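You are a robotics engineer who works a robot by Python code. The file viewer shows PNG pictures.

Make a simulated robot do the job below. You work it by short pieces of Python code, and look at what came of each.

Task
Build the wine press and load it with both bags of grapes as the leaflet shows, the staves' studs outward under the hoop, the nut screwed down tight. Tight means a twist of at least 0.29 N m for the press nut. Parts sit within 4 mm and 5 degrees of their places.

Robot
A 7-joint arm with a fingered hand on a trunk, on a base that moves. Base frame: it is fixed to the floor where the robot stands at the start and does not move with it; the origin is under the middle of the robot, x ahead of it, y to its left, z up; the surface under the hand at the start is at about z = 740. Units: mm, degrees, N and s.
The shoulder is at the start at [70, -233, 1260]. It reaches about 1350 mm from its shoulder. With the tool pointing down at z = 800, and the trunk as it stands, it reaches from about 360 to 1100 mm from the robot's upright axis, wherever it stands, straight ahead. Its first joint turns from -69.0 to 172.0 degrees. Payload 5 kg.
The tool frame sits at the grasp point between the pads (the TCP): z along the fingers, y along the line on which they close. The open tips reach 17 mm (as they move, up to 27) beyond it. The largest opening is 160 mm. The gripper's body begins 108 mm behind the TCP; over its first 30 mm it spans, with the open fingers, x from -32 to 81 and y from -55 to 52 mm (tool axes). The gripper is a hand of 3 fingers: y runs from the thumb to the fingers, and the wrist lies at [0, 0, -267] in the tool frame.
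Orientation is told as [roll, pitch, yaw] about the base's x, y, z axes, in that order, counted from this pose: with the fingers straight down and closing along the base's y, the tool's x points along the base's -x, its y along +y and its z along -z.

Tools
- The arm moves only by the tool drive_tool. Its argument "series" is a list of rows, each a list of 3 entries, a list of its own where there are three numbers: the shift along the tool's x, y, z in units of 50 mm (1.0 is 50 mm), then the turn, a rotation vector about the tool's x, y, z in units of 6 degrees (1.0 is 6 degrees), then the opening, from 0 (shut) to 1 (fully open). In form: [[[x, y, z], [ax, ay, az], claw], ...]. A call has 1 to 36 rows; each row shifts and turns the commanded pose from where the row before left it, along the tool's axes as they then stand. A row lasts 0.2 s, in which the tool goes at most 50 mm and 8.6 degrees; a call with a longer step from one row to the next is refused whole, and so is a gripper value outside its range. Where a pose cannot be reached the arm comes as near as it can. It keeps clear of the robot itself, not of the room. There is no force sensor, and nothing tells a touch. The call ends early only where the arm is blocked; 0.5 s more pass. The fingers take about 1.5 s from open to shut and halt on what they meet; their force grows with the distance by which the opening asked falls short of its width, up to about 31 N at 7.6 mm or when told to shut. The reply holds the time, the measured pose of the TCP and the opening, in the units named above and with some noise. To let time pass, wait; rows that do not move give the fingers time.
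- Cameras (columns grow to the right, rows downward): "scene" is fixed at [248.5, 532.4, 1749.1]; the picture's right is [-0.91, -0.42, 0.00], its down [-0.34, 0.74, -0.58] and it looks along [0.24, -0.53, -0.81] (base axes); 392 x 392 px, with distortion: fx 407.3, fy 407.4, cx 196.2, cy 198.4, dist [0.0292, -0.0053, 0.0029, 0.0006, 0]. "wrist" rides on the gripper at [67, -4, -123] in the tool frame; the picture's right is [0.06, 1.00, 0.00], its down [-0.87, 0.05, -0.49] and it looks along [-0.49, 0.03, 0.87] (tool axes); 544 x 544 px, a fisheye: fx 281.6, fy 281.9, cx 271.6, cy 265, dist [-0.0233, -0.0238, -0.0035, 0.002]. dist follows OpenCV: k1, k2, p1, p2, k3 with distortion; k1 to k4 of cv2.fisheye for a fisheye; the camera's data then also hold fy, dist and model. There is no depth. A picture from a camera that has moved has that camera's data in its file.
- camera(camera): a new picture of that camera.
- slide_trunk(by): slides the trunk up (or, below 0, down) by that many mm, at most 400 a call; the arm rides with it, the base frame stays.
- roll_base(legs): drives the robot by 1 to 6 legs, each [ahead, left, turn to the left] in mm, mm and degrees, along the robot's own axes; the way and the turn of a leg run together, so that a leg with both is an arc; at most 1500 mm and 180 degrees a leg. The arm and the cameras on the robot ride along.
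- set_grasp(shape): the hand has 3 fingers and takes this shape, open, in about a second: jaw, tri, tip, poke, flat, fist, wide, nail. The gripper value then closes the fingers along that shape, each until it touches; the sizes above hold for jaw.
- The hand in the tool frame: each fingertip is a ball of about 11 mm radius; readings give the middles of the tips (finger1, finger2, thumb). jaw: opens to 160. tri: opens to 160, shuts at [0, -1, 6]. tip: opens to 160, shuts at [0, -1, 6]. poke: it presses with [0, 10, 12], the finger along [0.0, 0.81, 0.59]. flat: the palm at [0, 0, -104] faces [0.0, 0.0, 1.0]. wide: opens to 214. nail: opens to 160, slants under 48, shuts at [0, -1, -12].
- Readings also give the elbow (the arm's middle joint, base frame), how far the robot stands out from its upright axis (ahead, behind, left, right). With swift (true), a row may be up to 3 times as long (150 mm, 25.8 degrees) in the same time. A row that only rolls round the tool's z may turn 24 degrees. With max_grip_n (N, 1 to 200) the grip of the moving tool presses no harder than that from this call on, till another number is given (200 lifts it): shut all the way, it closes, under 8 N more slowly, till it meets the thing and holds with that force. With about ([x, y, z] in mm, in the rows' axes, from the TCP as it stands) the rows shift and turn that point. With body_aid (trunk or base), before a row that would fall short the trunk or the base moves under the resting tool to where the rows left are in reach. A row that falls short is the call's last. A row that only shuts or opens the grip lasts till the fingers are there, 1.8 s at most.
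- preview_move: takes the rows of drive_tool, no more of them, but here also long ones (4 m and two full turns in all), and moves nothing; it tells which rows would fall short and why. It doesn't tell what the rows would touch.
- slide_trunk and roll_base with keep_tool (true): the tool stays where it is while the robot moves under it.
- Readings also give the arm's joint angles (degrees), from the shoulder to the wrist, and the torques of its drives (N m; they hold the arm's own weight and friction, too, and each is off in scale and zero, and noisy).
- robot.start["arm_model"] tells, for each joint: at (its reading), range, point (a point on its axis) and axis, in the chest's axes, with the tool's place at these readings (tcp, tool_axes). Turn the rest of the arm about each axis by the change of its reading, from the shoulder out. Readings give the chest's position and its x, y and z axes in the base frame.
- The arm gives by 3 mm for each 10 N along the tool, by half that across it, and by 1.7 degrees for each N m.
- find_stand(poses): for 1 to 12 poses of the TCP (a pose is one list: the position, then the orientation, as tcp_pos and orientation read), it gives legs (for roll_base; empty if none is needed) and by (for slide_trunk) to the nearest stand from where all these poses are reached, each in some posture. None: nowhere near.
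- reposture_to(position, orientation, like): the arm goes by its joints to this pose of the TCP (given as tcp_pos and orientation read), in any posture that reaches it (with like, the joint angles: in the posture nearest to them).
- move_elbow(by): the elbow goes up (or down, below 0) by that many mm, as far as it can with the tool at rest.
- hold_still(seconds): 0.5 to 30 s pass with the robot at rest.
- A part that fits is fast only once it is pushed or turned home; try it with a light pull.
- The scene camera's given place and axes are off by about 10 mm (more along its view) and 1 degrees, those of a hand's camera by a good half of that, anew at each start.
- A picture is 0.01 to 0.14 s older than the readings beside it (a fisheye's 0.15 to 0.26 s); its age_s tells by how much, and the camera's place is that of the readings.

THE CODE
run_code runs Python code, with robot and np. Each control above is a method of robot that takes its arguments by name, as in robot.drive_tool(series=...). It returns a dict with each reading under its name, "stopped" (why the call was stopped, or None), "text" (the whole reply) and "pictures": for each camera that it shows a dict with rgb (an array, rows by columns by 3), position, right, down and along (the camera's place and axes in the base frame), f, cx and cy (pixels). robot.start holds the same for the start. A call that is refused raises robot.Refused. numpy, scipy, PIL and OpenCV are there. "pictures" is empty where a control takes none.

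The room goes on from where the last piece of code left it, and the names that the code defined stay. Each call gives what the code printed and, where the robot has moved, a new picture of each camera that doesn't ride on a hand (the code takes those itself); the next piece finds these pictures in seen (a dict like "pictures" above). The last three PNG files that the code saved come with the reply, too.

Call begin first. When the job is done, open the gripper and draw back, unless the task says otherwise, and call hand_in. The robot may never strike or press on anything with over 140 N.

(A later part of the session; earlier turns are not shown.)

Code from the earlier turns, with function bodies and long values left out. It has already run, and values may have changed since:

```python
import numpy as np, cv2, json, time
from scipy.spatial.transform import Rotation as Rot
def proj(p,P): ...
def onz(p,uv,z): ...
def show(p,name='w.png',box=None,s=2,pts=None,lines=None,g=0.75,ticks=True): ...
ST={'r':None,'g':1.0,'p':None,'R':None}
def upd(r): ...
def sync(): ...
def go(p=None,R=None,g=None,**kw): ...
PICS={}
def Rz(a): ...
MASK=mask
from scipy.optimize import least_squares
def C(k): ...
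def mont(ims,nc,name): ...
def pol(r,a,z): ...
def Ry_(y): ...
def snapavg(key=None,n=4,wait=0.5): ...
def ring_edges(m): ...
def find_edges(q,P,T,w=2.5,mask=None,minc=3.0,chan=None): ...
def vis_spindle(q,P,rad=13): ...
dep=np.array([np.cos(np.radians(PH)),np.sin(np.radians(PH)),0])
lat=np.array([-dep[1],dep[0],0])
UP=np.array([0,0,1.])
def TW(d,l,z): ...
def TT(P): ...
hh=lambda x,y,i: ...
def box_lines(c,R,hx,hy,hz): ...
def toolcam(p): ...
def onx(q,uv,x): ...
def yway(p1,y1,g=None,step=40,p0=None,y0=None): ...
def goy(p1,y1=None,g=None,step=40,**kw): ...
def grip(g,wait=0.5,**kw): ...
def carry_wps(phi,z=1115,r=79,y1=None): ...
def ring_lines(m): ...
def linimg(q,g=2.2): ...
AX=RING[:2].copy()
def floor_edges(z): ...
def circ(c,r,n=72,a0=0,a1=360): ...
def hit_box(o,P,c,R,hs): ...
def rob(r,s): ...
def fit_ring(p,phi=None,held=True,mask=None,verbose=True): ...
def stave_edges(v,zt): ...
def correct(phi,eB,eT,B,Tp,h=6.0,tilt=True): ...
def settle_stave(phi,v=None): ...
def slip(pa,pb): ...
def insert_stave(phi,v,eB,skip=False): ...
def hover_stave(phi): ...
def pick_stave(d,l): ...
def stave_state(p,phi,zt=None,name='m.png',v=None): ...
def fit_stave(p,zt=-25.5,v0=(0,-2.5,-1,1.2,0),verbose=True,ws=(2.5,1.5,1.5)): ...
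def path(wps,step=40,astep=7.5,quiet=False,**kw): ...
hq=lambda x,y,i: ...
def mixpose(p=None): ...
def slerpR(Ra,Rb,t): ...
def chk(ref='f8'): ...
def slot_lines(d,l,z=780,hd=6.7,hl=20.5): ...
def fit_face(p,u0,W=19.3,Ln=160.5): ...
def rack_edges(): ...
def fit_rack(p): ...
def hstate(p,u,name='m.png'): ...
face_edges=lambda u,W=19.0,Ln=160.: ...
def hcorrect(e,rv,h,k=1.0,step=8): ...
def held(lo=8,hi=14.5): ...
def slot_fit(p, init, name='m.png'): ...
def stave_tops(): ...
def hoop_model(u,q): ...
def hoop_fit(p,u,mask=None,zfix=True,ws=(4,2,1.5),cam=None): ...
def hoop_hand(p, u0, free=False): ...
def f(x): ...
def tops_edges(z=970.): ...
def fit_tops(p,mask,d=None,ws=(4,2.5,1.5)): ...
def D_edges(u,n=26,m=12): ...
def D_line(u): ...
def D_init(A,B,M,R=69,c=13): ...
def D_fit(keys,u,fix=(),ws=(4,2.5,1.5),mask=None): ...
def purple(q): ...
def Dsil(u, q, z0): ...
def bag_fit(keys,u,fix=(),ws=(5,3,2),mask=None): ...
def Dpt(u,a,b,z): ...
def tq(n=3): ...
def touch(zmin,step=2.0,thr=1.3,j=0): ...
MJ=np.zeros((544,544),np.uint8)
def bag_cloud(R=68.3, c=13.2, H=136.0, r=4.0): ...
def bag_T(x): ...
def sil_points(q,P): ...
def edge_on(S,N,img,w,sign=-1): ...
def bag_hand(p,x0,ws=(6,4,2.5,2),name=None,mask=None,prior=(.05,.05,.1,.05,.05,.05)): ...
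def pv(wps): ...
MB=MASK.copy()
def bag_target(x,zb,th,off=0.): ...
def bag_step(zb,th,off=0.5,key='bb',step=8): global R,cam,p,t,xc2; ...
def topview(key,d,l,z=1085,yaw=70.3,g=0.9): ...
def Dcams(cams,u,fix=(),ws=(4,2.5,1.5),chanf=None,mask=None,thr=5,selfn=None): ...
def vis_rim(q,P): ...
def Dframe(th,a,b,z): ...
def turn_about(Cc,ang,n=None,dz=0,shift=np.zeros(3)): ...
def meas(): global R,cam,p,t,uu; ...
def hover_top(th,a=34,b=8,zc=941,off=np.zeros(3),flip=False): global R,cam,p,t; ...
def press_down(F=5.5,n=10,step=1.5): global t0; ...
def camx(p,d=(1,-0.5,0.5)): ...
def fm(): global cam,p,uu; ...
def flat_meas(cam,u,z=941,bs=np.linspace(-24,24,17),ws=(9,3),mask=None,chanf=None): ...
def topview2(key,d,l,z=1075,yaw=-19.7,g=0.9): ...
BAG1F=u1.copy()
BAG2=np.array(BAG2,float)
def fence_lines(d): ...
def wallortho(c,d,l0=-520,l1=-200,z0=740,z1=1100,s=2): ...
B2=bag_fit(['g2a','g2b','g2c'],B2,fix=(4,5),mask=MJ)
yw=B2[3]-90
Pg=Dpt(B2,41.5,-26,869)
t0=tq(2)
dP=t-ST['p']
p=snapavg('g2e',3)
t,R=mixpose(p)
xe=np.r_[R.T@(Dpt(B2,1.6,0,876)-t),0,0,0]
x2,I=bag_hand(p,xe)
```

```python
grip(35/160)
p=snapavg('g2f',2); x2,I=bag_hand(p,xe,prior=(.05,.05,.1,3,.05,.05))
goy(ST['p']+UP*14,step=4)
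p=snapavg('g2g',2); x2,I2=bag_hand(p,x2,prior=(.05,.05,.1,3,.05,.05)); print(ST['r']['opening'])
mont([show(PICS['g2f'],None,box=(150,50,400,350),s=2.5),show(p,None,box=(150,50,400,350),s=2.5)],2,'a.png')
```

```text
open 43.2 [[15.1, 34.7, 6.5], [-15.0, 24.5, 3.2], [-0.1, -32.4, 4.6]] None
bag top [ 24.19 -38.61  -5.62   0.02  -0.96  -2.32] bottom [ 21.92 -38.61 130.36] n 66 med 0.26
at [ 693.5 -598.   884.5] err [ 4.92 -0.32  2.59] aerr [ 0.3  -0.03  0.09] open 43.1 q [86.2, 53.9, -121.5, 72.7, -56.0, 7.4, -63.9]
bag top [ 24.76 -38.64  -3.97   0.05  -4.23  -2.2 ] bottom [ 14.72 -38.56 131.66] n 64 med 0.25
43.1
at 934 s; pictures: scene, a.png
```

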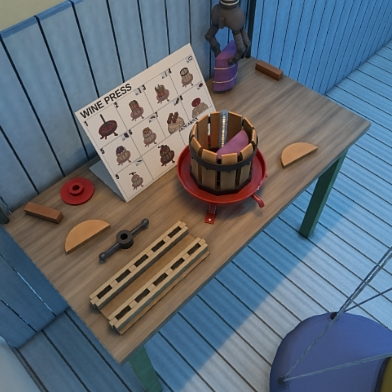

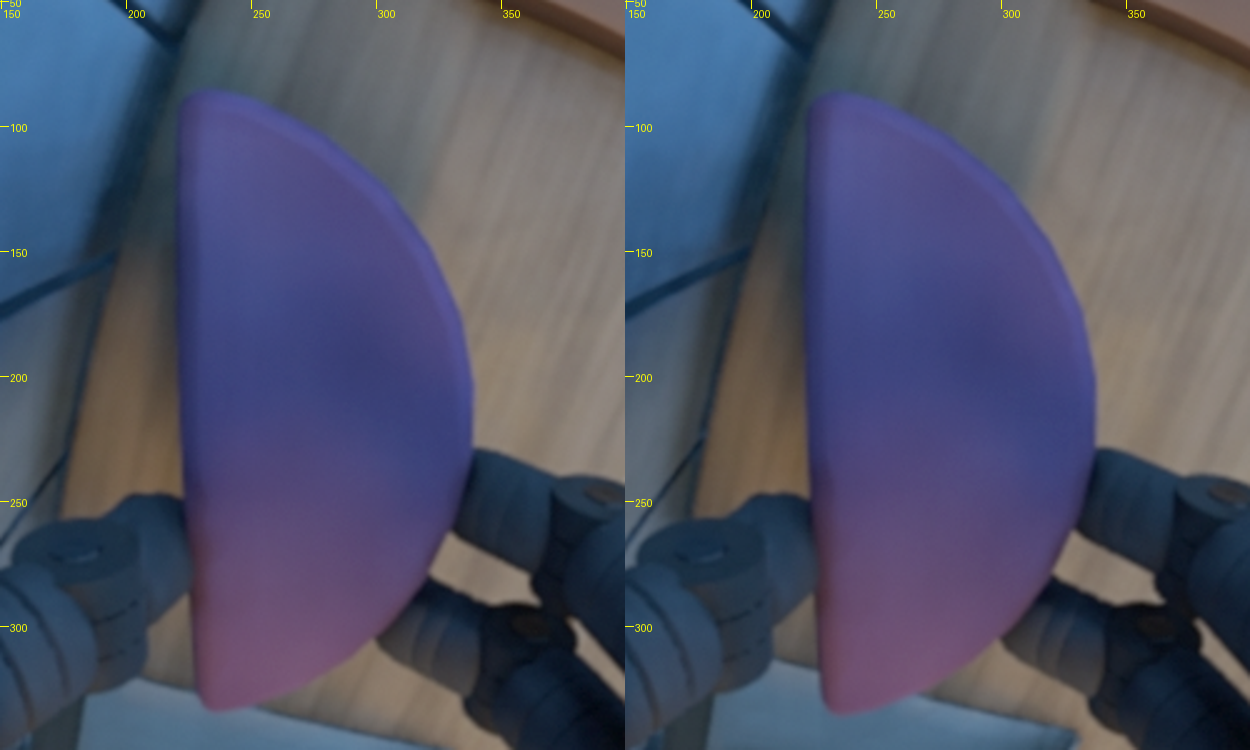

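```python
g=ST['g']; z=ST['p'][2]+10
print(pv([(TW(200,-335,z),Ry_(85),g),(TW(120,-335,z),Ry_(130),g),(TW(60,-335,z),Ry_(180),g),(TW(60,-335,z-25),Ry_(180),g)]))
goy(TW(200,-335,z),85,step=15)
goy(TW(60,-335,z),180,step=15)
p=snapavg('g2h',2); x2,I2=bag_hand(p,x2,prior=(.05,.05,.1,3,.05,.05)); print(ST['r']['opening'])
t,R=mixpose(p); o,Q=bag_T(x2); print('bottom',TT(t+R@o), t-ST['p'])
show(p,'a.png',s=1.5)
```

```text
every row is in reach
at [ 610.7 -573.9  895. ] err [ 3.21 -0.41  3.09] aerr [-0.06  0.51  0.2 ] open 43.0 q [86.9, 61.7, -119.3, 87.3, -58.2, -0.4, -59.7]
at [ 477.9 -527.3  896.3] err [ 2.22 -1.    4.39] aerr [-0.2 -0.1  0.2] open 40.0 q [90.8, 71.4, -123.8, 108.1, -58.4, -10.2, -146.7]
bag top [ 23.94 -39.7   -0.55   0.04  -5.62  -6.01] bottom [ 10.65 -39.1  134.8 ] n 68 med 0.28
39.7
bottom [  59.04 -296.35  760.84] [ 1.68 -1.94  3.87]
at 940 s; pictures: scene, a.png
```

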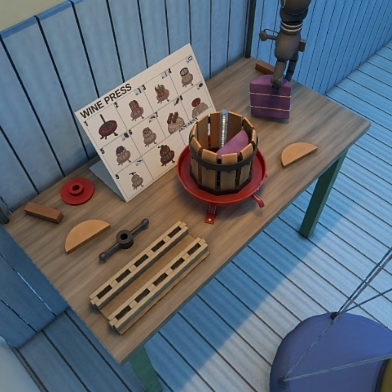

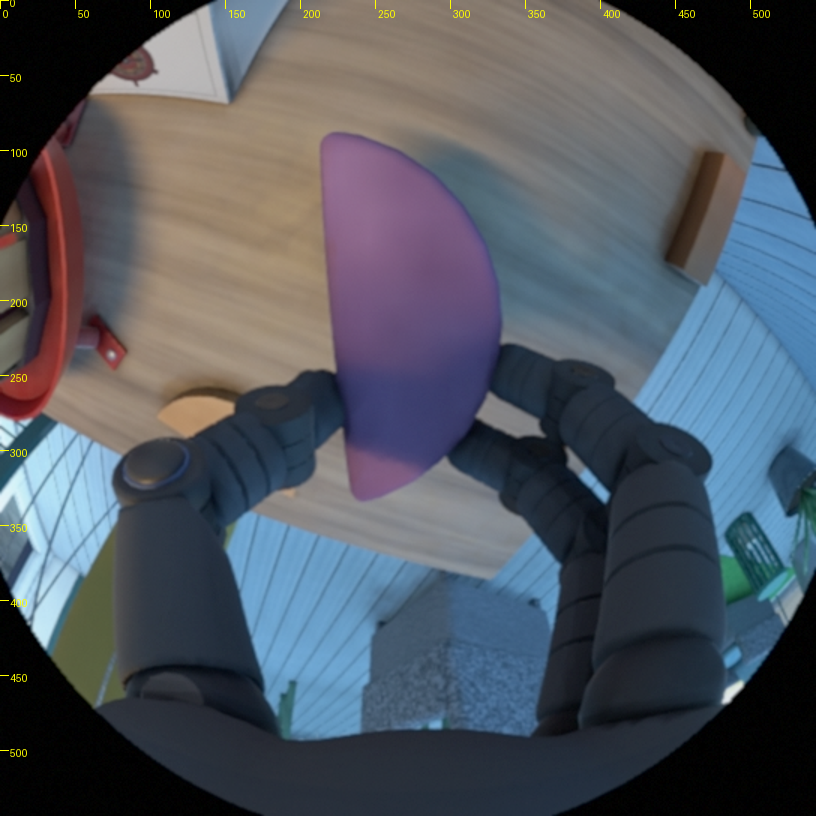

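```python
Rn=ST['R']@Rot.from_rotvec([0,4.5,0],degrees=True).as_matrix()
zb=(t+Rn@o)[2]; print(zb)
go(ST['p']-UP*(zb-740.0),Rn,step=6,astep=2)
p=snapavg('g2i',2); x2,I2=bag_hand(p,x2,prior=(.05,.05,.1,3,.05,.05)); print(ST['r']['opening'],ST['r']['joint torques'])
t,R=mixpose(p); o,Q=bag_T(x2); print('bottom',TT(t+R@o), (R@Q)[:,2])
```

```text
762.2385000617699
at [ 478.3 -528.   874.3] err [ 2.62 -1.7   4.63] aerr [ 0.1  -0.1   0.11] open 39.7 q [89.2, 72.6, -125.8, 108.8, -51.1, -14.0, -148.7]
bag top [ 23.5  -39.71  -1.87   0.05  -4.07  -6.28] bottom [ 13.85 -39.3  133.79] n 64 med 0.26
39.7 [21.13, -0.62, 22.97, 4.34, 1.78, 0.27, -0.47]
bottom [  72.74 -290.33  742.25] [-0.01  0.    1.  ]
at 941 s; pictures: scene
```

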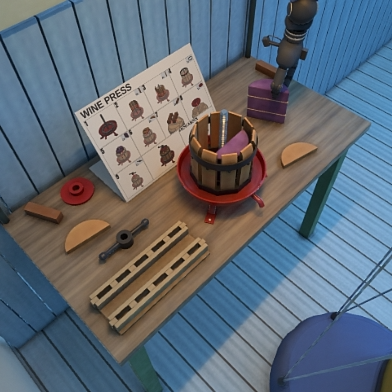

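```python
go(ST['p']-UP*2,step=2); print(tq(1))
grip(72/160)
c=t+R@x2[:3]; thn=np.degrees(np.arctan2((R@Q)[1,0],(R@Q)[0,0]))
B2n=np.array([c[0],c[1],872.3,thn,68.3,13.2])
go(ST['p']+UP*70,step=15); ST['yaw']=180
goy(ST['p']+UP*20,180,g=0.9)
p=snapavg('g2j',3)
B2n=bag_fit(['g2j'],B2n,fix=(2,4,5))
show(camx(p,(0,0,0)),'a.png',s=1.5,lines=[D_line(B2n)])
def tool_for(th,xb,zb):
    return None
for yy in (250.3,-109.7):
    print(yy,robot.find_stand(poses=[list(TW(38,27,z))+[0,0,((yy+180)%360)-180] for z in (990,1125)])['text'])
```

```text
at [ 479.5 -528.7  873. ] err [ 3.82 -2.4   5.33] aerr [ 0.2  -0.2   0.22] open 39.7 q [89.1, 72.6, -125.8, 108.6, -50.8, -14.0, -149.0]
[21.11 -0.53 22.76  3.78  1.98  0.22 -0.52]
open 71.5 [[15.3, 45.8, 5.5], [-15.0, 46.0, 6.3], [0.0, -48.7, 4.6]] None
at [ 480.6 -527.1  940.3] err [ 4.92 -0.8   2.63] aerr [-0.   0.3 -0. ] open 71.5 q [92.2, 75.4, -121.6, 112.1, -58.6, -12.8, -147.3]
at [ 479.7 -527.8  960.3] err [ 4.02 -1.5   2.63] aerr [-0.1  0.3  0.2] open 117.5 q [94.0, 73.5, -121.1, 110.6, -64.2, -8.4, -145.8]
D [ 502.91 -488.39  872.3   -82.88   68.3    13.2 ] [  72.86 -290.14  872.3 ] th-table -63.2 med 0.14 [38]
250.3 legs: []
by: 0.0
-109.7 legs: []
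by: 0.0
at 947 s; pictures: scene, a.png
```

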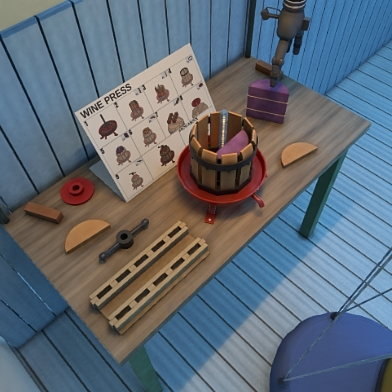

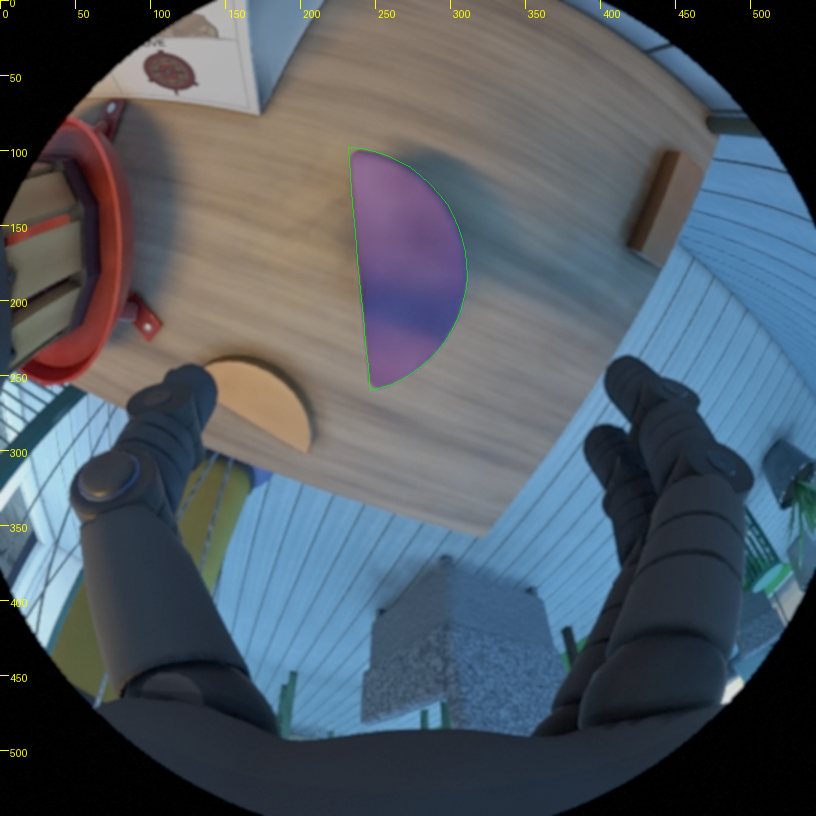

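```python
cam=camx(p,(0,0,0))
for uv in [(297,372),(253,405),(356,394),(243,447)]:
    X=np.ravel(onz(cam,uv,0)); print(uv,X.round(0),TT(X).round(0))
yw=(B2n[3]-90)%360; Pg=Dpt(B2n,39,26,866); g=36/160
def bagpath(sh=np.zeros(3)):
    return [(Pg+UP*40,Ry_(yw),g),(Pg,Ry_(yw),g),(Pg+UP*130,Ry_(yw),g),(TW(70,-250,1125),Ry_(200),g),(TW(55,-100,1125),Ry_(225),g),(TW(55,27,1125),Ry_(250.3),g),(TW(38,27,1125),Ry_(253),g),(TW(38,27,990),Ry_(253),g)]
print(pv(bagpath()))
show(cam,'a.png',box=(150,340,544,544),s=3)
```

```text
(297, 372) [-781. -771.    0.] [-1041.  -989.     0.]
(253, 405) [-1184.  -514.     0.] [-1507.  -883.     0.]
(356, 394) [-1047. -1228.     0.] [-1137. -1509.     0.]
(243, 447) [-2005.  -433.     0.] [-2306. -1084.     0.]
would fall short: row 8 (row 8: joint 3, 7 at its end (1 is at the shoulder); short by 102.0 mm and 1.0 degrees; another posture of the arm reaches the last pose; with body_aid the robot looks for a place from which the rows are in reach)
at 947 s; pictures: scene, a.png
```

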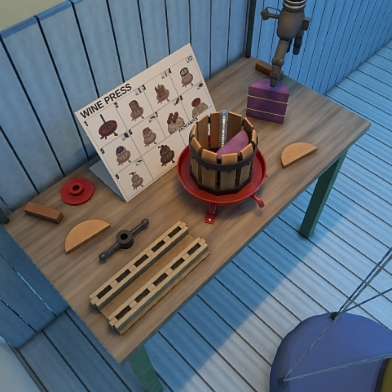

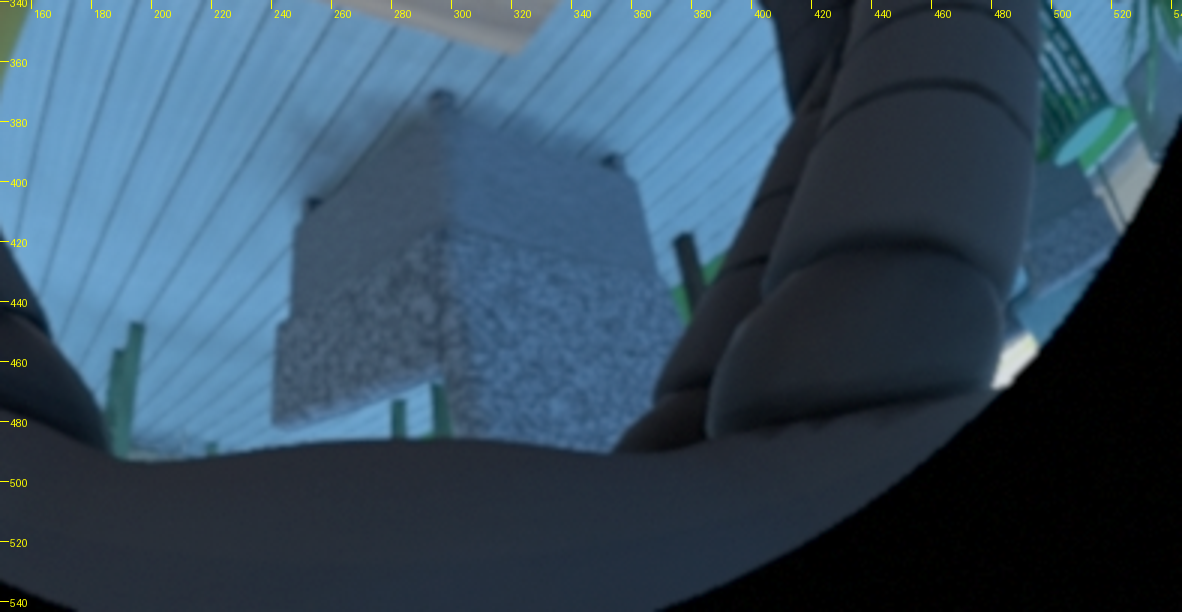

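```python
goy(TW(70,-330,1020),180,g=0.6)
v=Rz(0.3)@(-lat*280)
r=upd(robot.roll_base(legs=[[float(v[0]),float(v[1]),0]],keep_tool=True)); print(r['stopped'],r['robot x, y, heading'],r['joint angles'],r['tcp_pos'],r['orientation'])
sync(); ST['yaw']=r['orientation'][2]%360
print(pv(bagpath()))
```

```text
at [ 492.1 -527.8 1023. ] err [ 5.32 -2.84  3.  ] aerr [-0.1  0.4  0.2] open 105.1 q [96.6, 74.9, -115.5, 112.4, -71.9, -5.9, -144.4]
None [-184.8, -239.5, -0.5] [94.0, 47.8, -111.9, 111.8, -71.8, -4.5, -117.9] [492.7, -527.5, 1024.0] [0.1, -0.3, -179.7]
every row is in reach
at 954 s; pictures: scene
```

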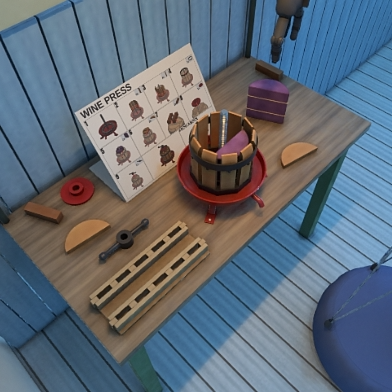

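```python
P,T=tops_edges(); print(P.shape); print(np.array([TT(q) for q in P[:12]]))
goy(TW(70,-250,1100),200,g=0.9); goy(TW(55,-100,1100),225)
ks=[]
for i,(d,l,z) in enumerate([(0,-70,1085),(38,-20,1085),(-20,10,1085),(38,27,1100)]):
    goy(TW(d,l,z),250.3); snapavg(f'k{i}',3); ks.append(f'k{i}')
mont([show(camx(PICS[k],(0,0,0)),None,box=(150,30,400,330),s=2.2,pts=P,lines=[circ(np.array([AX[0],AX[1],1040.6]),7) if 0 else np.array([pol(7,a,1040.6) for a in range(0,361,20)])]) for k in ks],2,'a.png')
```

```text
(90, 3)
[[ 36.98  65.27 970.  ]
 [ 29.85  67.59 970.  ]
 [ 22.71  69.9  970.  ]
 [ 15.58  72.22 970.  ]
 [  8.45  74.54 970.  ]
 [ 41.34  65.43 970.  ]
 [ 41.8   66.85 970.  ]
 [  5.01  77.23 970.  ]
 [  5.47  78.66 970.  ]
 [ 68.28  31.07 970.  ]
 [ 63.87  37.13 970.  ]
 [ 59.46  43.2  970.  ]]
at [ 512.8 -447.8 1100.3] err [-0.95  1.84  0.3 ] aerr [-0.16  0.15  0.1 ] open 143.6 q [102.7, 39.4, -114.6, 112.3, -71.4, 2.8, -129.2]
at [ 549.7 -304.5 1098.8] err [-0.49 -1.13 -1.2 ] aerr [-0.28  0.    0.  ] open 143.6 q [102.4, 24.2, -113.8, 104.3, -69.6, 6.1, -146.5]
at [ 507.7 -257.3 1083.5] err [-0.82 -0.72 -1.5 ] aerr [-0.26 -0.12  0.1 ] open 143.6 q [102.2, 20.1, -114.9, 107.8, -67.4, 4.4, -164.8]
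at [ 561.5 -220.8 1083.1] err [ 0.35  1.52 -1.9 ] aerr [-0.32  0.01  0.  ] open 143.6 q [101.8, 15.3, -115.2, 98.4, -67.0, 7.8, -168.5]
at [ 514.4 -175.2 1084.2] err [-2.26 -0.68 -0.8 ] aerr [-0.29 -0.21 -0.1 ] open 143.6 q [101.3, 12.1, -113.3, 102.2, -67.8, 6.0, -161.6]
at [ 576.6 -178.3 1099. ] err [-0.4  -0.23 -1.  ] aerr [-0.32  0.01  0.  ] open 143.6 q [102.0, 11.2, -113.7, 93.9, -68.2, 9.9, -168.6]
at 965 s; pictures: scene, a.png
```

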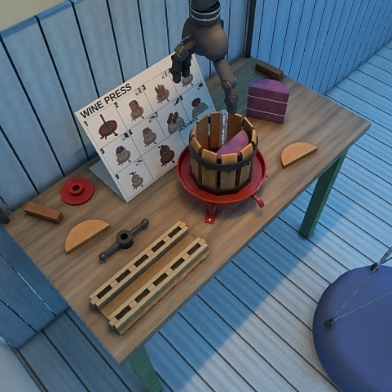

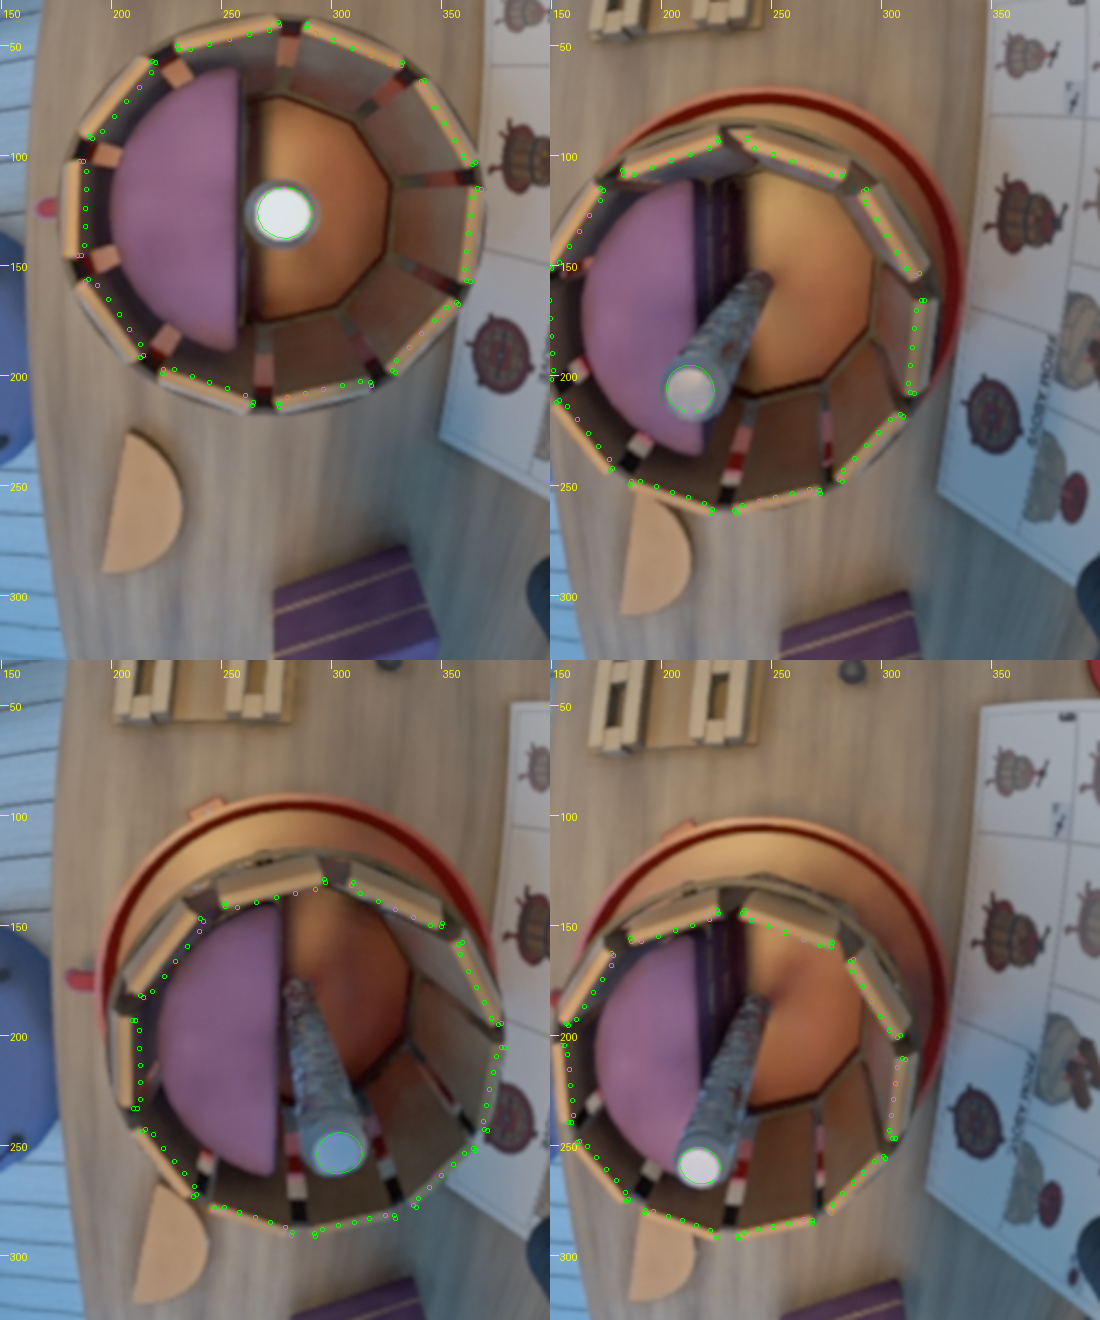

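```python
P0t,T0t=tops_edges()
tops_edges0=tops_edges
cen=P0t.reshape(10,9,3)[:,:5].mean(1); er=cen-[AX[0],AX[1],970]; er/=np.linalg.norm(er,axis=1)[:,None]; et=np.cross(UP,er)
def tops_with(S): return (P0t.reshape(10,9,3)+(S[:,:1]*er+S[:,1:2]*et)[:,None]).reshape(-1,3)
angs=np.arange(0,360,30); SP=np.array([pol(6.8,a,1040.6) for a in angs]); SPT=np.array([[-np.sin(np.radians(a)),np.cos(np.radians(a)),0] for a in angs])
# tangents for pol() are computed numerically
SPT=np.array([pol(6.8,a+1,1040.6)-pol(6.8,a-1,1040.6) for a in angs]); SPT/=np.linalg.norm(SPT,axis=1)[:,None]
def fit_staves(ks,S=None,mask=MASK):
    S=np.zeros((10,2)) if S is None else S.copy(); D=np.zeros((len(ks),3))
    for w in (4,2.5,1.5):
        E=[]
        for k,d in zip(ks,D):
            q=camx(PICS[k],d); P=tops_with(S); L=linimg(q)
            e,n,ok,g=find_edges(q,P,T0t,w,mask,5,chan=L); ok&=vis_spindle(q,P)
            e2,n2,ok2,g=find_edges(q,SP,SPT,min(w,2.5),mask,5,chan=L)
            E.append((np.r_[e,e2],np.r_[n,n2],np.r_[ok,ok2]))
        def f(x):
            S_=x[:20].reshape(10,2); P=np.r_[tops_with(S_),SP]
            return np.r_[np.concatenate([rob(np.sum((proj(camx(PICS[k],x[20+3*i:23+3*i]),P)-E[i][0])*E[i][1],1),.7)[E[i][2]] for i,k in enumerate(ks)]),x[:20]*0.1,x[20:]*0.5]
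        s=least_squares(f,np.r_[S.ravel(),D.ravel()]); S=s.x[:20].reshape(10,2); D=s.x[20:].reshape(-1,3)
    print('az',[int(round(np.degrees(np.arctan2(e@lat,e@dep)))) for e in er]); print('dr',S[:,0].round(1)); print('dt',S[:,1].round(1)); print(D.round(1),np.median(np.abs(s.fun)).round(2))
    return S,D
SS,DD=fit_staves(ks)
def tops_edges(): return tops_with(SS),T0t
cs=[camx(PICS[k],d) for k,d in zip(ks,DD)]
u1=Dcams(cs,BAG1F,chanf=purple,fix=(4,5))
for yy in (253,258,263):
    Rt=Ry_(yy)@Rot.from_rotvec([0,-8,0],degrees=True).as_matrix()
    print(yy,pv([(TW(38,27,1120),Rt,0.3),(TW(38,27,990),Rt,0.3)]))
```

```text
az [72, 36, 0, -36, -72, -108, -144, -180, 144, 108]
dr [-0.3 -1.1 -1.6 -1.9 -1.8  0.   1.8  2.4  2.3  0.4]
dt [ 0.1  0.4  0.4  0.3 -0.  -0.5 -0.8 -0.6 -0.1 -0.3]
[[ 0.7  0.5 -1.4]
 [-0.1  0.8 -1.1]
 [ 1.1 -1.  -1.1]
 [-0.1 -0.2 -1.7]] 0.11
D [ -2.     2.02 944.58] th 2.74 R,c [68.3  13.19] med 0.28 [36, 29, 28, 24]
253 every row is in reach
258 every row is in reach
263 every row is in reach
at 965 s; pictures: scene
```

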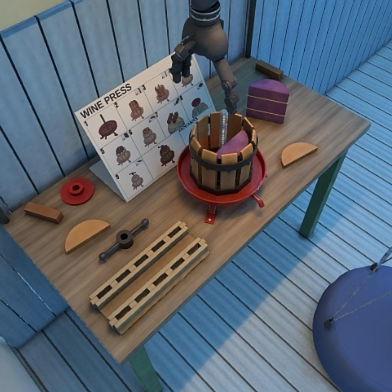

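```python
goy(TW(-130,0,1100),160.3,g=10/160)
Rp=Ry_(160.3)@Rot.from_rotvec([0,15,0],degrees=True).as_matrix(); print(Rp[:,2]@dep)
if Rp[:,2]@dep<0: Rp=Ry_(160.3)@Rot.from_rotvec([0,-15,0],degrees=True).as_matrix()
f1=np.array(ST['r']['fingertips'][0]); print(f1)
Pp=TW(-112,0,932)-Rp@f1
print(pv([(Pp+UP*80,Rp,ST['g']),(Pp,Rp,ST['g']),(Pp+dep*15,Rp,ST['g'])]))
go(Pp+UP*100,Rp); go(Pp,Rp,step=20)
p=snapavg('hp0',3); t,R,cam=fit_tops(p,MJ); print('tip',TT(t+R@f1))
hoopc=lambda r,z,dd=0: np.array([pol(r,a,z)+dep*dd for a in range(0,361,6)])
show(cam,'a.png',box=(100,0,450,350),s=2.6,pts=tops_edges()[0],lines=[hoopc(87,944,-2)])
```

```text
at [ 411.6 -147.8 1098.7] err [ 1.87 -0.94 -1.3 ] aerr [-0.07 -0.19  0.2 ] open 9.6 q [102.1, 10.2, -110.7, 114.0, -68.6, 3.2, -58.6]
0.25881904510252074
[15.1 10.7  4.9]
every row is in reach
at [ 412.8 -137.2 1032.9] err [-2.56  0.31  0.08] aerr [0.22 0.03 0.05] open 9.7 q [99.6, 1.5, -117.4, 114.9, -71.1, -13.9, -48.8]
at [ 414.6 -138.9  931.4] err [-0.76 -1.39 -1.42] aerr [-0.12 -0.06  0.17] open 9.7 q [92.2, -0.4, -123.0, 109.1, -67.4, -20.5, -51.9]
tops d [-0.33  0.57 -1.85] 22 0.21
tip [-112.67   -1.48  928.02]
at 971 s; pictures: scene, a.png
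```

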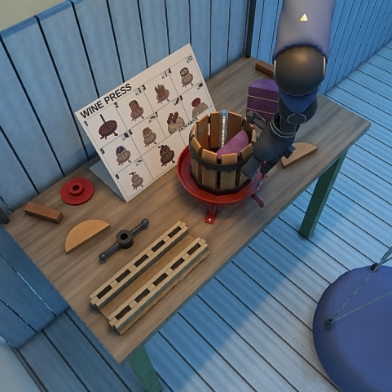

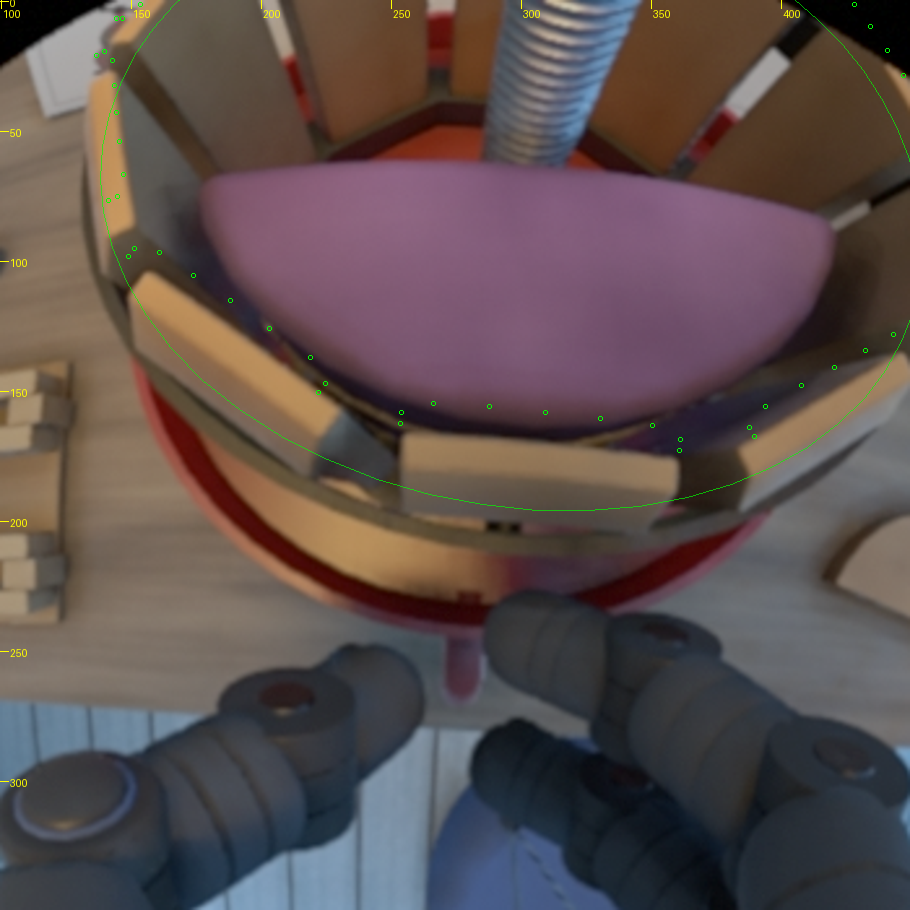

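```python
def col_edge(img,x0,x1,y0,y1,sign):
    pr=img[y0:y1,x0:x1].mean(1); g=np.gradient(cv2.GaussianBlur(pr[:,None],(0,0),1.0)[:,0])*sign; i=int(np.argmax(g[1:-1]))+1
    return y0+i+0.5*(g[i-1]-g[i+1])/(g[i-1]-2*g[i]+g[i+1])
ys,yb=168,63
def track():
    global ys,yb,p
    p=snapavg('hp1',2); cam=camx(p,(0,0,0)); A=p['rgb'].astype(float)
    ys=col_edge(A[...,0]+A[...,1],295,320,int(ys)-6,int(ys)+12,1); yb=col_edge(A[...,2]-A[...,1]*0.6,235,265,int(yb)-5,int(yb)+10,1)
    s=TT(np.ravel(onz(cam,(307.5,ys),970))); b=TT(np.ravel(onz(cam,(250,yb),941)))
    print('stave',s[0].round(2),'bag',b[0].round(2),'diff',(s[0]-b[0]).round(2),(np.array(ST['r']['joint torques'])-t0).round(2)); return s[0]-b[0]
go(ST['p']+UP*4,quiet=True)
t0=tq(2); d0=track()
for i in range(14):
    go(ST['p']+dep*(2 if i<2 else 1),quiet=True); dd=track()-d0
    if dd>1.9: break
show(p,'a.png',box=(100,0,450,350),s=2.6,pts=None)
```

```text
stave -79.85 bag -21.45 diff -58.4 [-0.11  0.28  0.04 -0.32  0.05 -0.04 -0.03]
stave -80.12 bag -22.36 diff -57.75 [-0.04 -0.13  0.04 -0.28  0.07 -0.02 -0.06]
stave -80.01 bag -21.79 diff -58.23 [-0.06  0.11  0.06  0.04  0.18 -0.04 -0.02]
stave -79.64 bag -21.59 diff -58.04 [-0.27  0.18  0.11 -0.34  0.06  0.01  0.03]
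stave -79.86 bag -21.69 diff -58.18 [-0.03  0.34  0.03  0.02  0.17 -0.06 -0.03]
stave -79.03 bag -21.06 diff -57.97 [ 0.19  0.19 -0.04 -0.29  0.04 -0.02 -0.02]
stave -75.53 bag -20.3 diff -55.23 [ 0.53  0.19 -0.09 -0.6  -0.19 -0.16 -0.03]
at 979 s; pictures: scene, a.png
```

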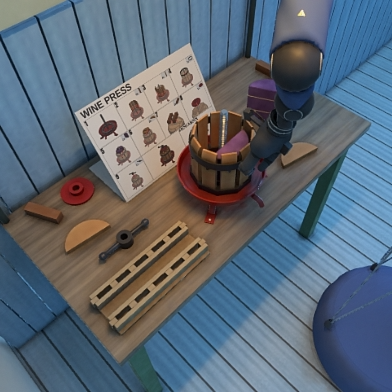

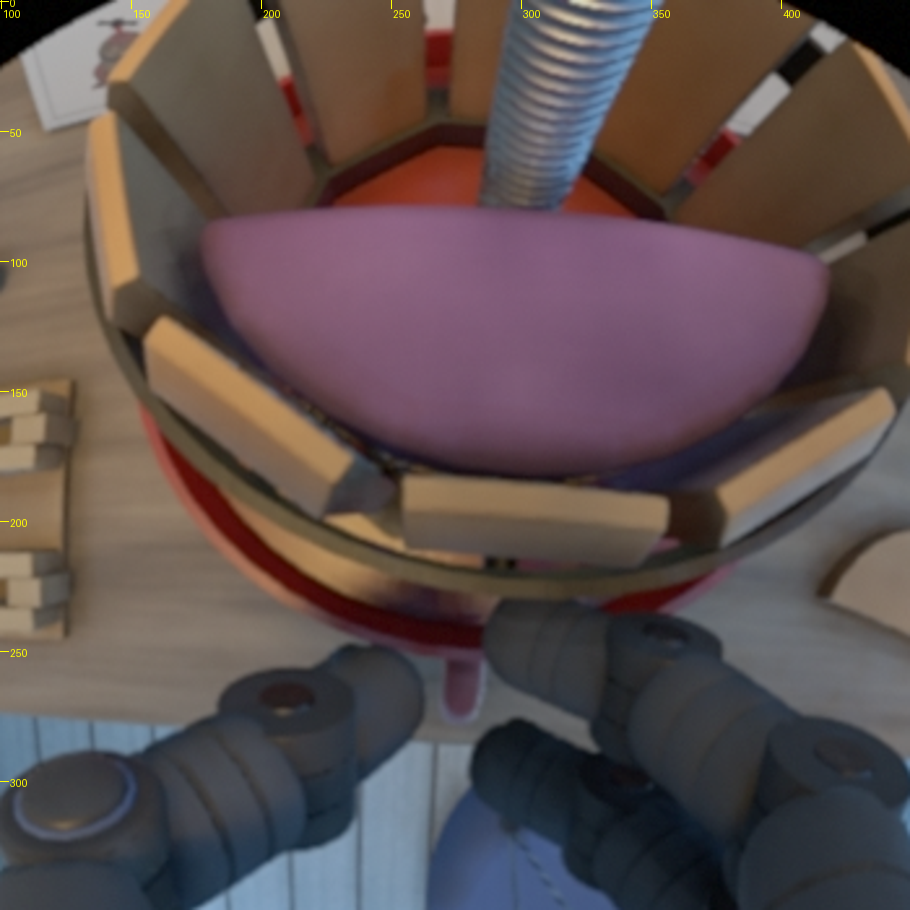

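```python
go(ST['p']-dep*15,step=5); go(ST['p']+UP*160,step=30)
go(TW(-130,0,1100),Ry_(160.3),g=0.9); ST['yaw']=160.3
ks=[]
for i,(d,l,z) in enumerate([(0,-70,1085),(38,-20,1085),(-20,10,1085)]):
    goy(TW(d,l,z+(15 if i==0 else 0)),250.3,quiet=True); snapavg(f'k{i}',3); ks.append(f'k{i}')
SS,DD=fit_staves(ks)
cs=[camx(PICS[k],d) for k,d in zip(ks,DD)]
u1=Dcams(cs,BAG1F,chanf=purple,fix=(4,5))
mont([show(c,None,box=(150,30,400,330),s=2.2,pts=tops_edges()[0],lines=[D_line(u1)]) for c in cs],3,'a.png')
```

```text
at [ 408.9 -134.7  935.7] err [ 0.13  0.45 -1.12] aerr [-0.03 -0.09  0.2 ] open 9.7 q [92.0, -0.9, -123.1, 109.3, -67.5, -20.8, -51.2]
at [ 405.9 -134.6 1095.9] err [-2.87  0.55 -0.92] aerr [-0.03 -0.09  0.2 ] open 9.7 q [106.3, 0.8, -116.2, 118.0, -70.3, -8.3, -46.1]
at [ 408.5 -145.8 1098.8] err [-1.23  1.06 -1.2 ] aerr [-0.19  0.07  0.2 ] open 92.1 q [104.1, 8.7, -114.0, 113.9, -65.0, 4.1, -57.6]
az [72, 36, 0, -36, -72, -108, -144, -180, 144, 108]
dr [-0.3 -0.5 -0.7 -1.2 -1.5 -0.9 -0.8 -0.3  0.   0.2]
dt [ 0.1  0.5  0.4  0.2  0.  -0.6 -1.1 -0.7 -0.2 -0.4]
[[ 1.2  1.3 -2. ]
 [ 0.3 -0.5 -0.9]
 [ 1.1 -1.3 -1.6]] 0.12
D [ -2.1    2.11 943.66] th 2.82 R,c [68.3  13.19] med 0.29 [37, 30, 28]
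at 990 s; pictures: scene, a.png
```

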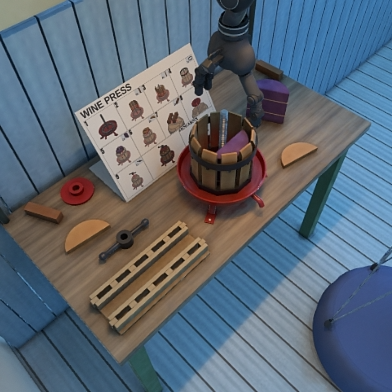

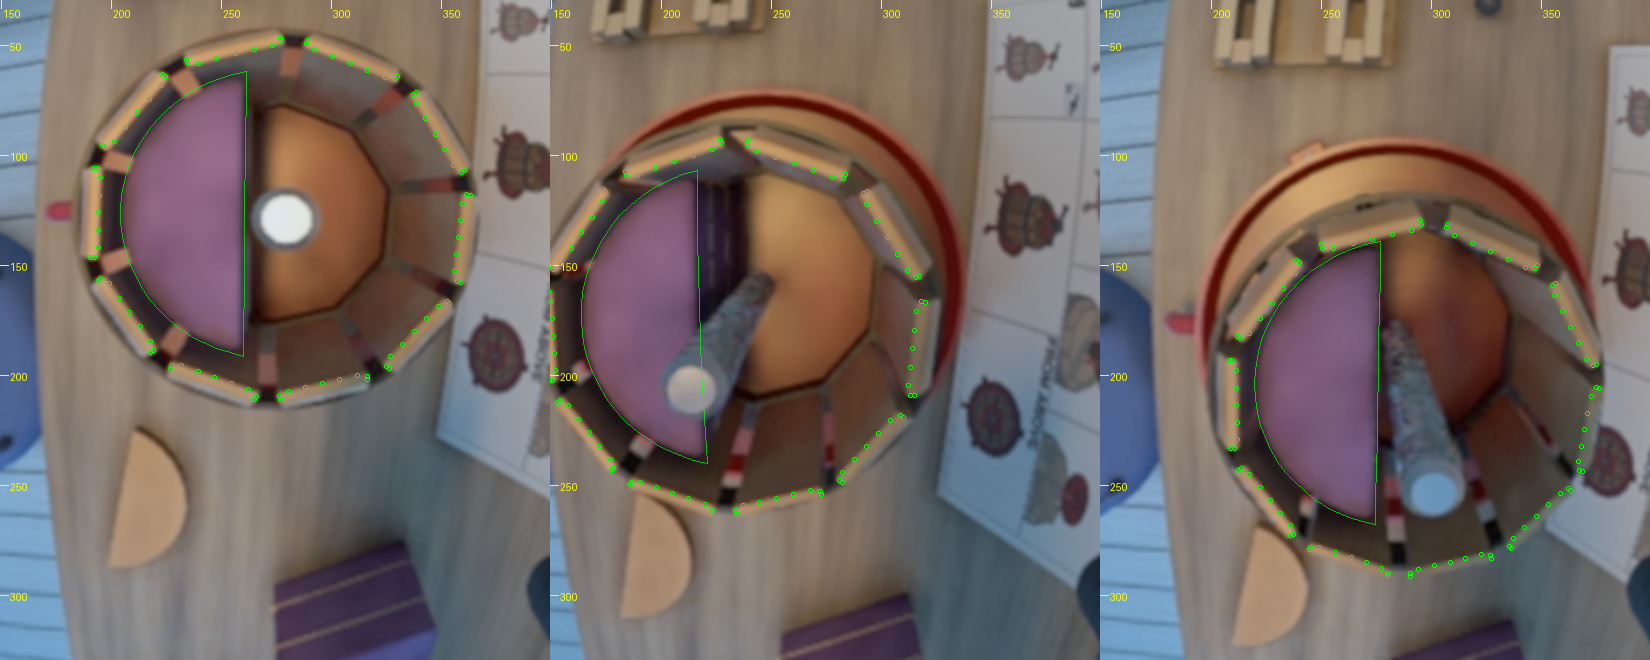

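```python
BAG1F=u1.copy()
yw=(B2n[3]-90)%360; Pg=Dpt(B2n,39,26,866)
goy(TW(55,-100,1100),225,quiet=True); goy(Pg+UP*200,yw,quiet=True)
goy(Pg+UP*90-Rz(B2n[3])@[0,40,0],yw); snapavg('g2k',3)
goy(Pg+UP*45,yw,g=66/160); p=snapavg('g2l',3); t,R=mixpose(p); dP=t-ST['p']; print(dP)
B2n=bag_fit(['g2k','g2l'],B2n,fix=(2,4,5),mask=MJ)
mont([show(camx(PICS[k],(0,0,0)),None,box=(150,60,400,360),s=2.5,lines=[D_line(B2n)]) for k in ('g2k','g2l')],2,'a.png')
```

```text
at [ 494.5 -528.   953.8] err [ 0.64  0.83 -2.2 ] aerr [-0.21  0.07  0.28] open 144.5 q [97.1, 42.6, -127.4, 108.5, -57.7, -5.2, -125.0]
at [ 534.9 -524.8  911.6] err [ 1.35 -0.93  0.6 ] aerr [-0.12  0.19  0.18] open 110.8 q [92.0, 40.2, -124.7, 100.7, -57.1, -4.6, -129.0]
[ 0.35 -1.34 -0.65]
D [ 502.62 -489.54  872.3   -82.97   68.29   13.21] [  72.97 -291.31  872.3 ] th-table -63.3 med 0.31 [38, 37]
at 997 s; pictures: scene, a.png
```

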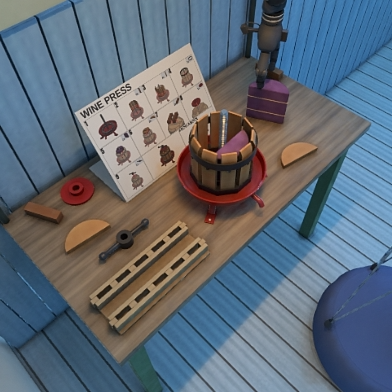

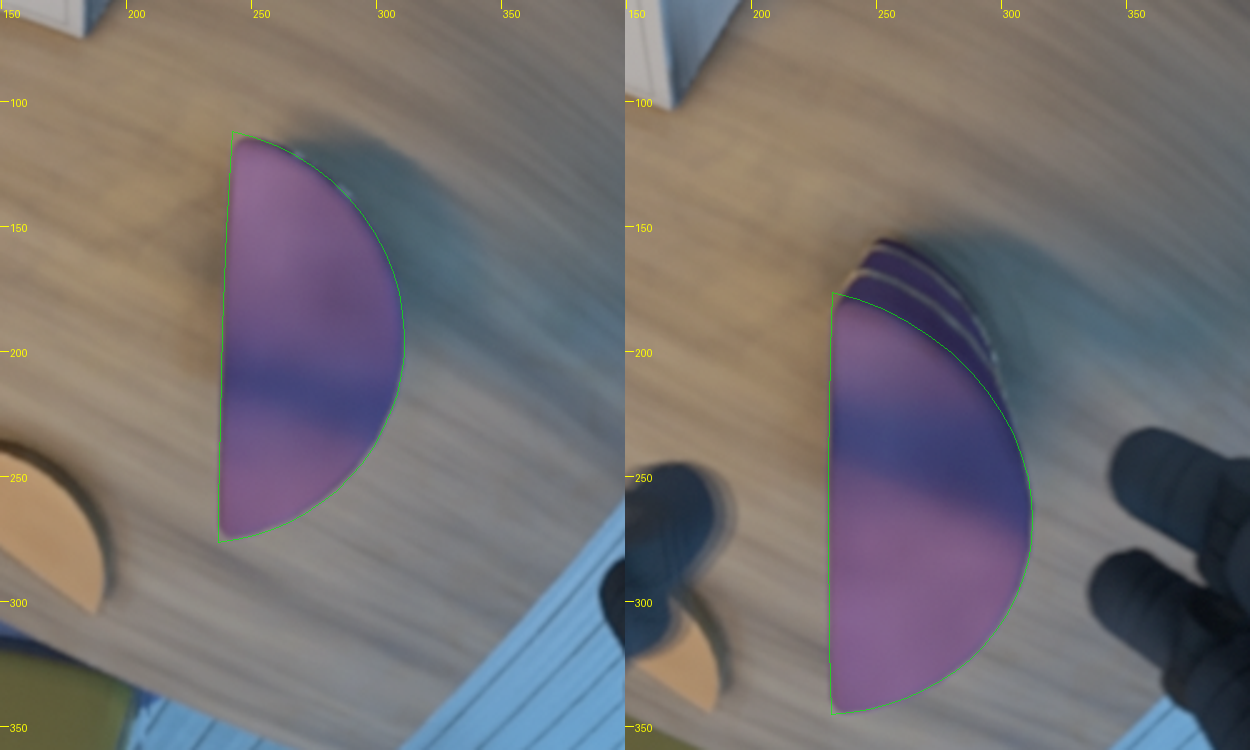

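```python
yw=(B2n[3]-90)%360; Pg=Dpt(B2n,39,25.5,867.5)
grip(66/160)
goy(Pg+UP*30-dP,yw,step=10); goy(Pg-dP,yw,step=8)
p=snapavg('g2m',2); t,R=mixpose(p); print(t-Pg)
xe=np.r_[R.T@(Dpt(B2n,0,0,873.5)-t),0,0,0]; print(xe)
x2,I=bag_hand(p,xe)
grip(46/160); grip(37/160)
p=snapavg('g2n',2); xref2,I2=bag_hand(p,x2)
mont([I,I2],2,'a.png')
```

```text
open 65.2 [[15.1, 43.0, 7.2], [-15.0, 43.1, 6.0], [0.0, -44.9, 4.1]] None
at [ 531.9 -523.6  897.2] err [-0.46  0.19 -0.95] aerr [ 0.   -0.    0.47] open 65.2 q [90.9, 39.8, -124.8, 100.0, -56.2, -5.4, -129.3]
at [ 532.9 -524.   868.1] err [ 0.54 -0.21 -0.05] aerr [ 0.   -0.    0.47] open 65.2 q [88.5, 39.1, -125.1, 97.8, -54.5, -6.1, -130.5]
[-0.35  0.59  0.11]
[-24.95 -38.55  -5.91   0.     0.     0.  ]
bag top [-27.41 -39.52  -6.66  -0.8    0.27   0.53] bottom [-26.79 -37.61 129.33] n 50 med 0.19
open 46.9 [[14.8, 30.2, 4.9], [-15.6, 37.1, 5.8], [0.1, -34.5, 5.5]] None
open 43.1 [[14.9, 26.2, 4.7], [-15.2, 35.9, 6.0], [0.4, -31.8, 4.0]] None
bag top [-25.82 -38.22  -7.69  -0.34   0.33   1.73] bottom [-25.05 -37.41 128.31] n 48 med 0.25
at 1005 s; pictures: scene, a.png
```

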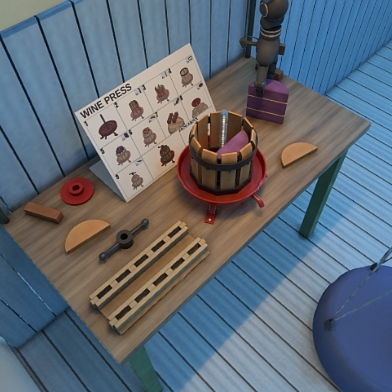

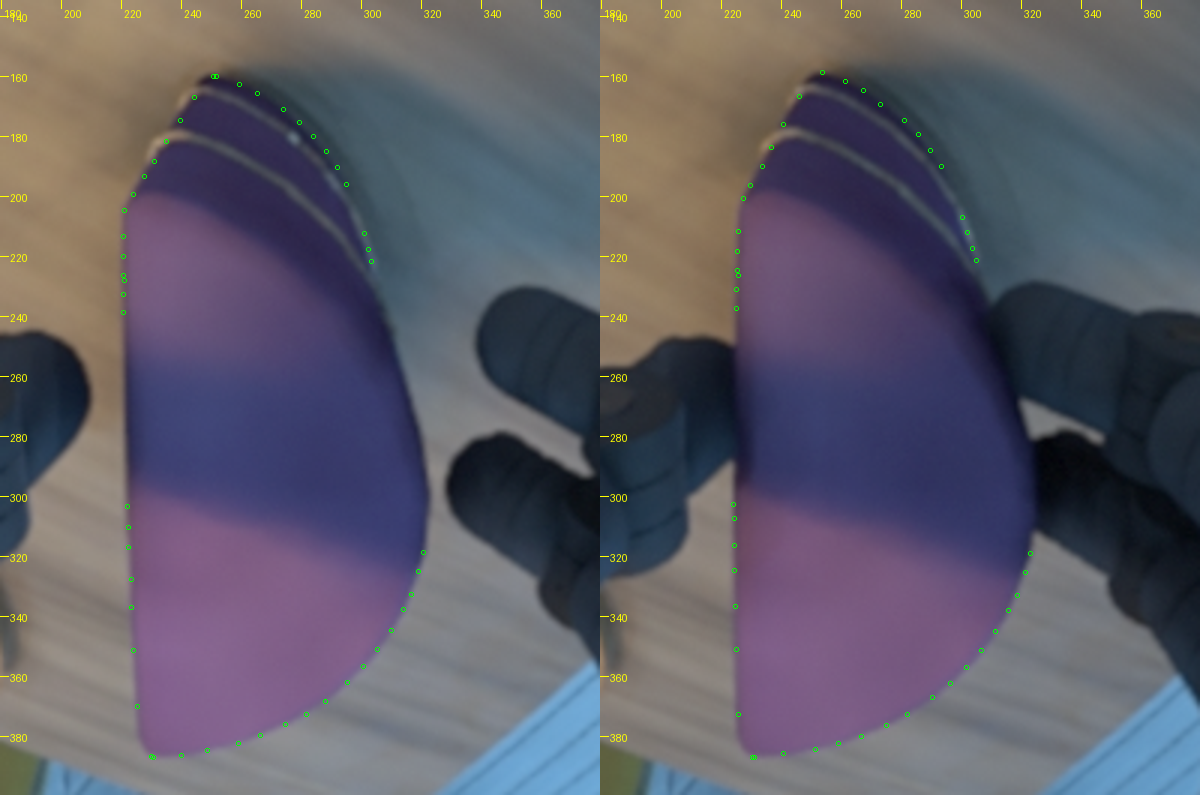

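```python
goy(ST['p']+UP*25,step=6)
p=snapavg('g2o',1); xc2,I=bag_hand(p,xref2); print(ST['r']['opening'])
if xc2[2]<-3 and ST['r']['opening']>40.5:
    goy(TW(70,-300,1125),195,step=18)
    p=snapavg('g2p',1); xc2,I=bag_hand(p,xc2); print(ST['r']['opening'])
    if xc2[2]<-2 and ST['r']['opening']>40:
        path([(TW(60,-150,1125),Ry_(225),ST['g'],18),(TW(55,-50,1125),Ry_(250.3),ST['g'],18),(TW(52,26,1122),Ry_(250.3),ST['g'],18)],astep=4); ST['yaw']=250.3
        p=snapavg('g2q',2); xc2,I=bag_hand(p,xc2); print(ST['r']['opening'])
        t,R,cam=fit_tops(p,MB); print(t-ST['p'])
        mont([show(cam,None,box=(130,100,350,320),s=3.5,pts=tops_edges()[0]),I],2,'a.png')
```

```text
at [ 533.4 -524.3  893.4] err [ 1.04 -0.51  0.25] aerr [-0.17 -0.22 -0.13] open 43.3 q [90.2, 40.1, -124.3, 99.8, -56.2, -5.9, -129.2]
bag top [-27.03 -38.59  -5.7   -0.61   3.81   1.99] bottom [-18.02 -36.98 129.99] n 49 med 0.32
43.3
at [ 496.6 -498.6 1126.2] err [-0.29 -1.88  1.2 ] aerr [ 0.05 -0.19  0.1 ] open 41.1 q [108.0, 44.2, -118.7, 115.8, -70.2, 4.3, -126.4]
bag top [-26.12 -39.86   3.98  -2.72   1.21   5.03] bottom [-23.54 -33.29 139.79] n 47 med 0.43
41.1
at 1010 s; pictures: scene
```

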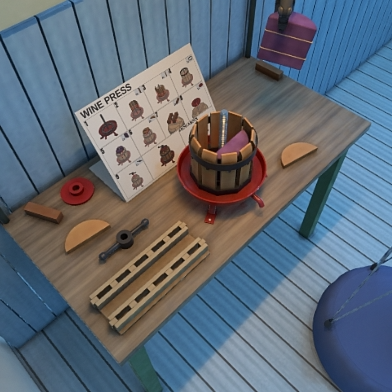

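```python
xa,Ia=bag_hand(PICS['g2o'],xref2)
xb,Ib=bag_hand(PICS['g2p'],xc2)
xb2,Ib2=bag_hand(PICS['g2p'],[-27,-39,-3,-0.5,6,3])
print(PICS['g2o']['rd']['fingertips'],PICS['g2p']['rd']['fingertips'])
mont([Ia,Ib,Ib2],3,'a.png')
```

```text
bag top [-27.03 -38.59  -5.7   -0.61   3.81   1.99] bottom [-18.02 -36.98 129.99] n 49 med 0.32
bag top [-28.05 -40.32   5.34  -3.14   1.79   5.34] bottom [-24.16 -32.68 141.07] n 47 med 0.36
bag top [-27.87 -39.82  -1.66  -0.75   8.05   5.95] bottom [ -8.96 -37.07 133.  ] n 51 med 0.26
[[14.9, 26.2, 4.7], [-15.3, 36.0, 6.6], [0.4, -31.8, 4.0]] [[14.9, 26.2, 4.7], [-15.0, 34.9, 8.0], [-0.6, -31.8, 4.5]]
at 1010 s; pictures: a.png
```

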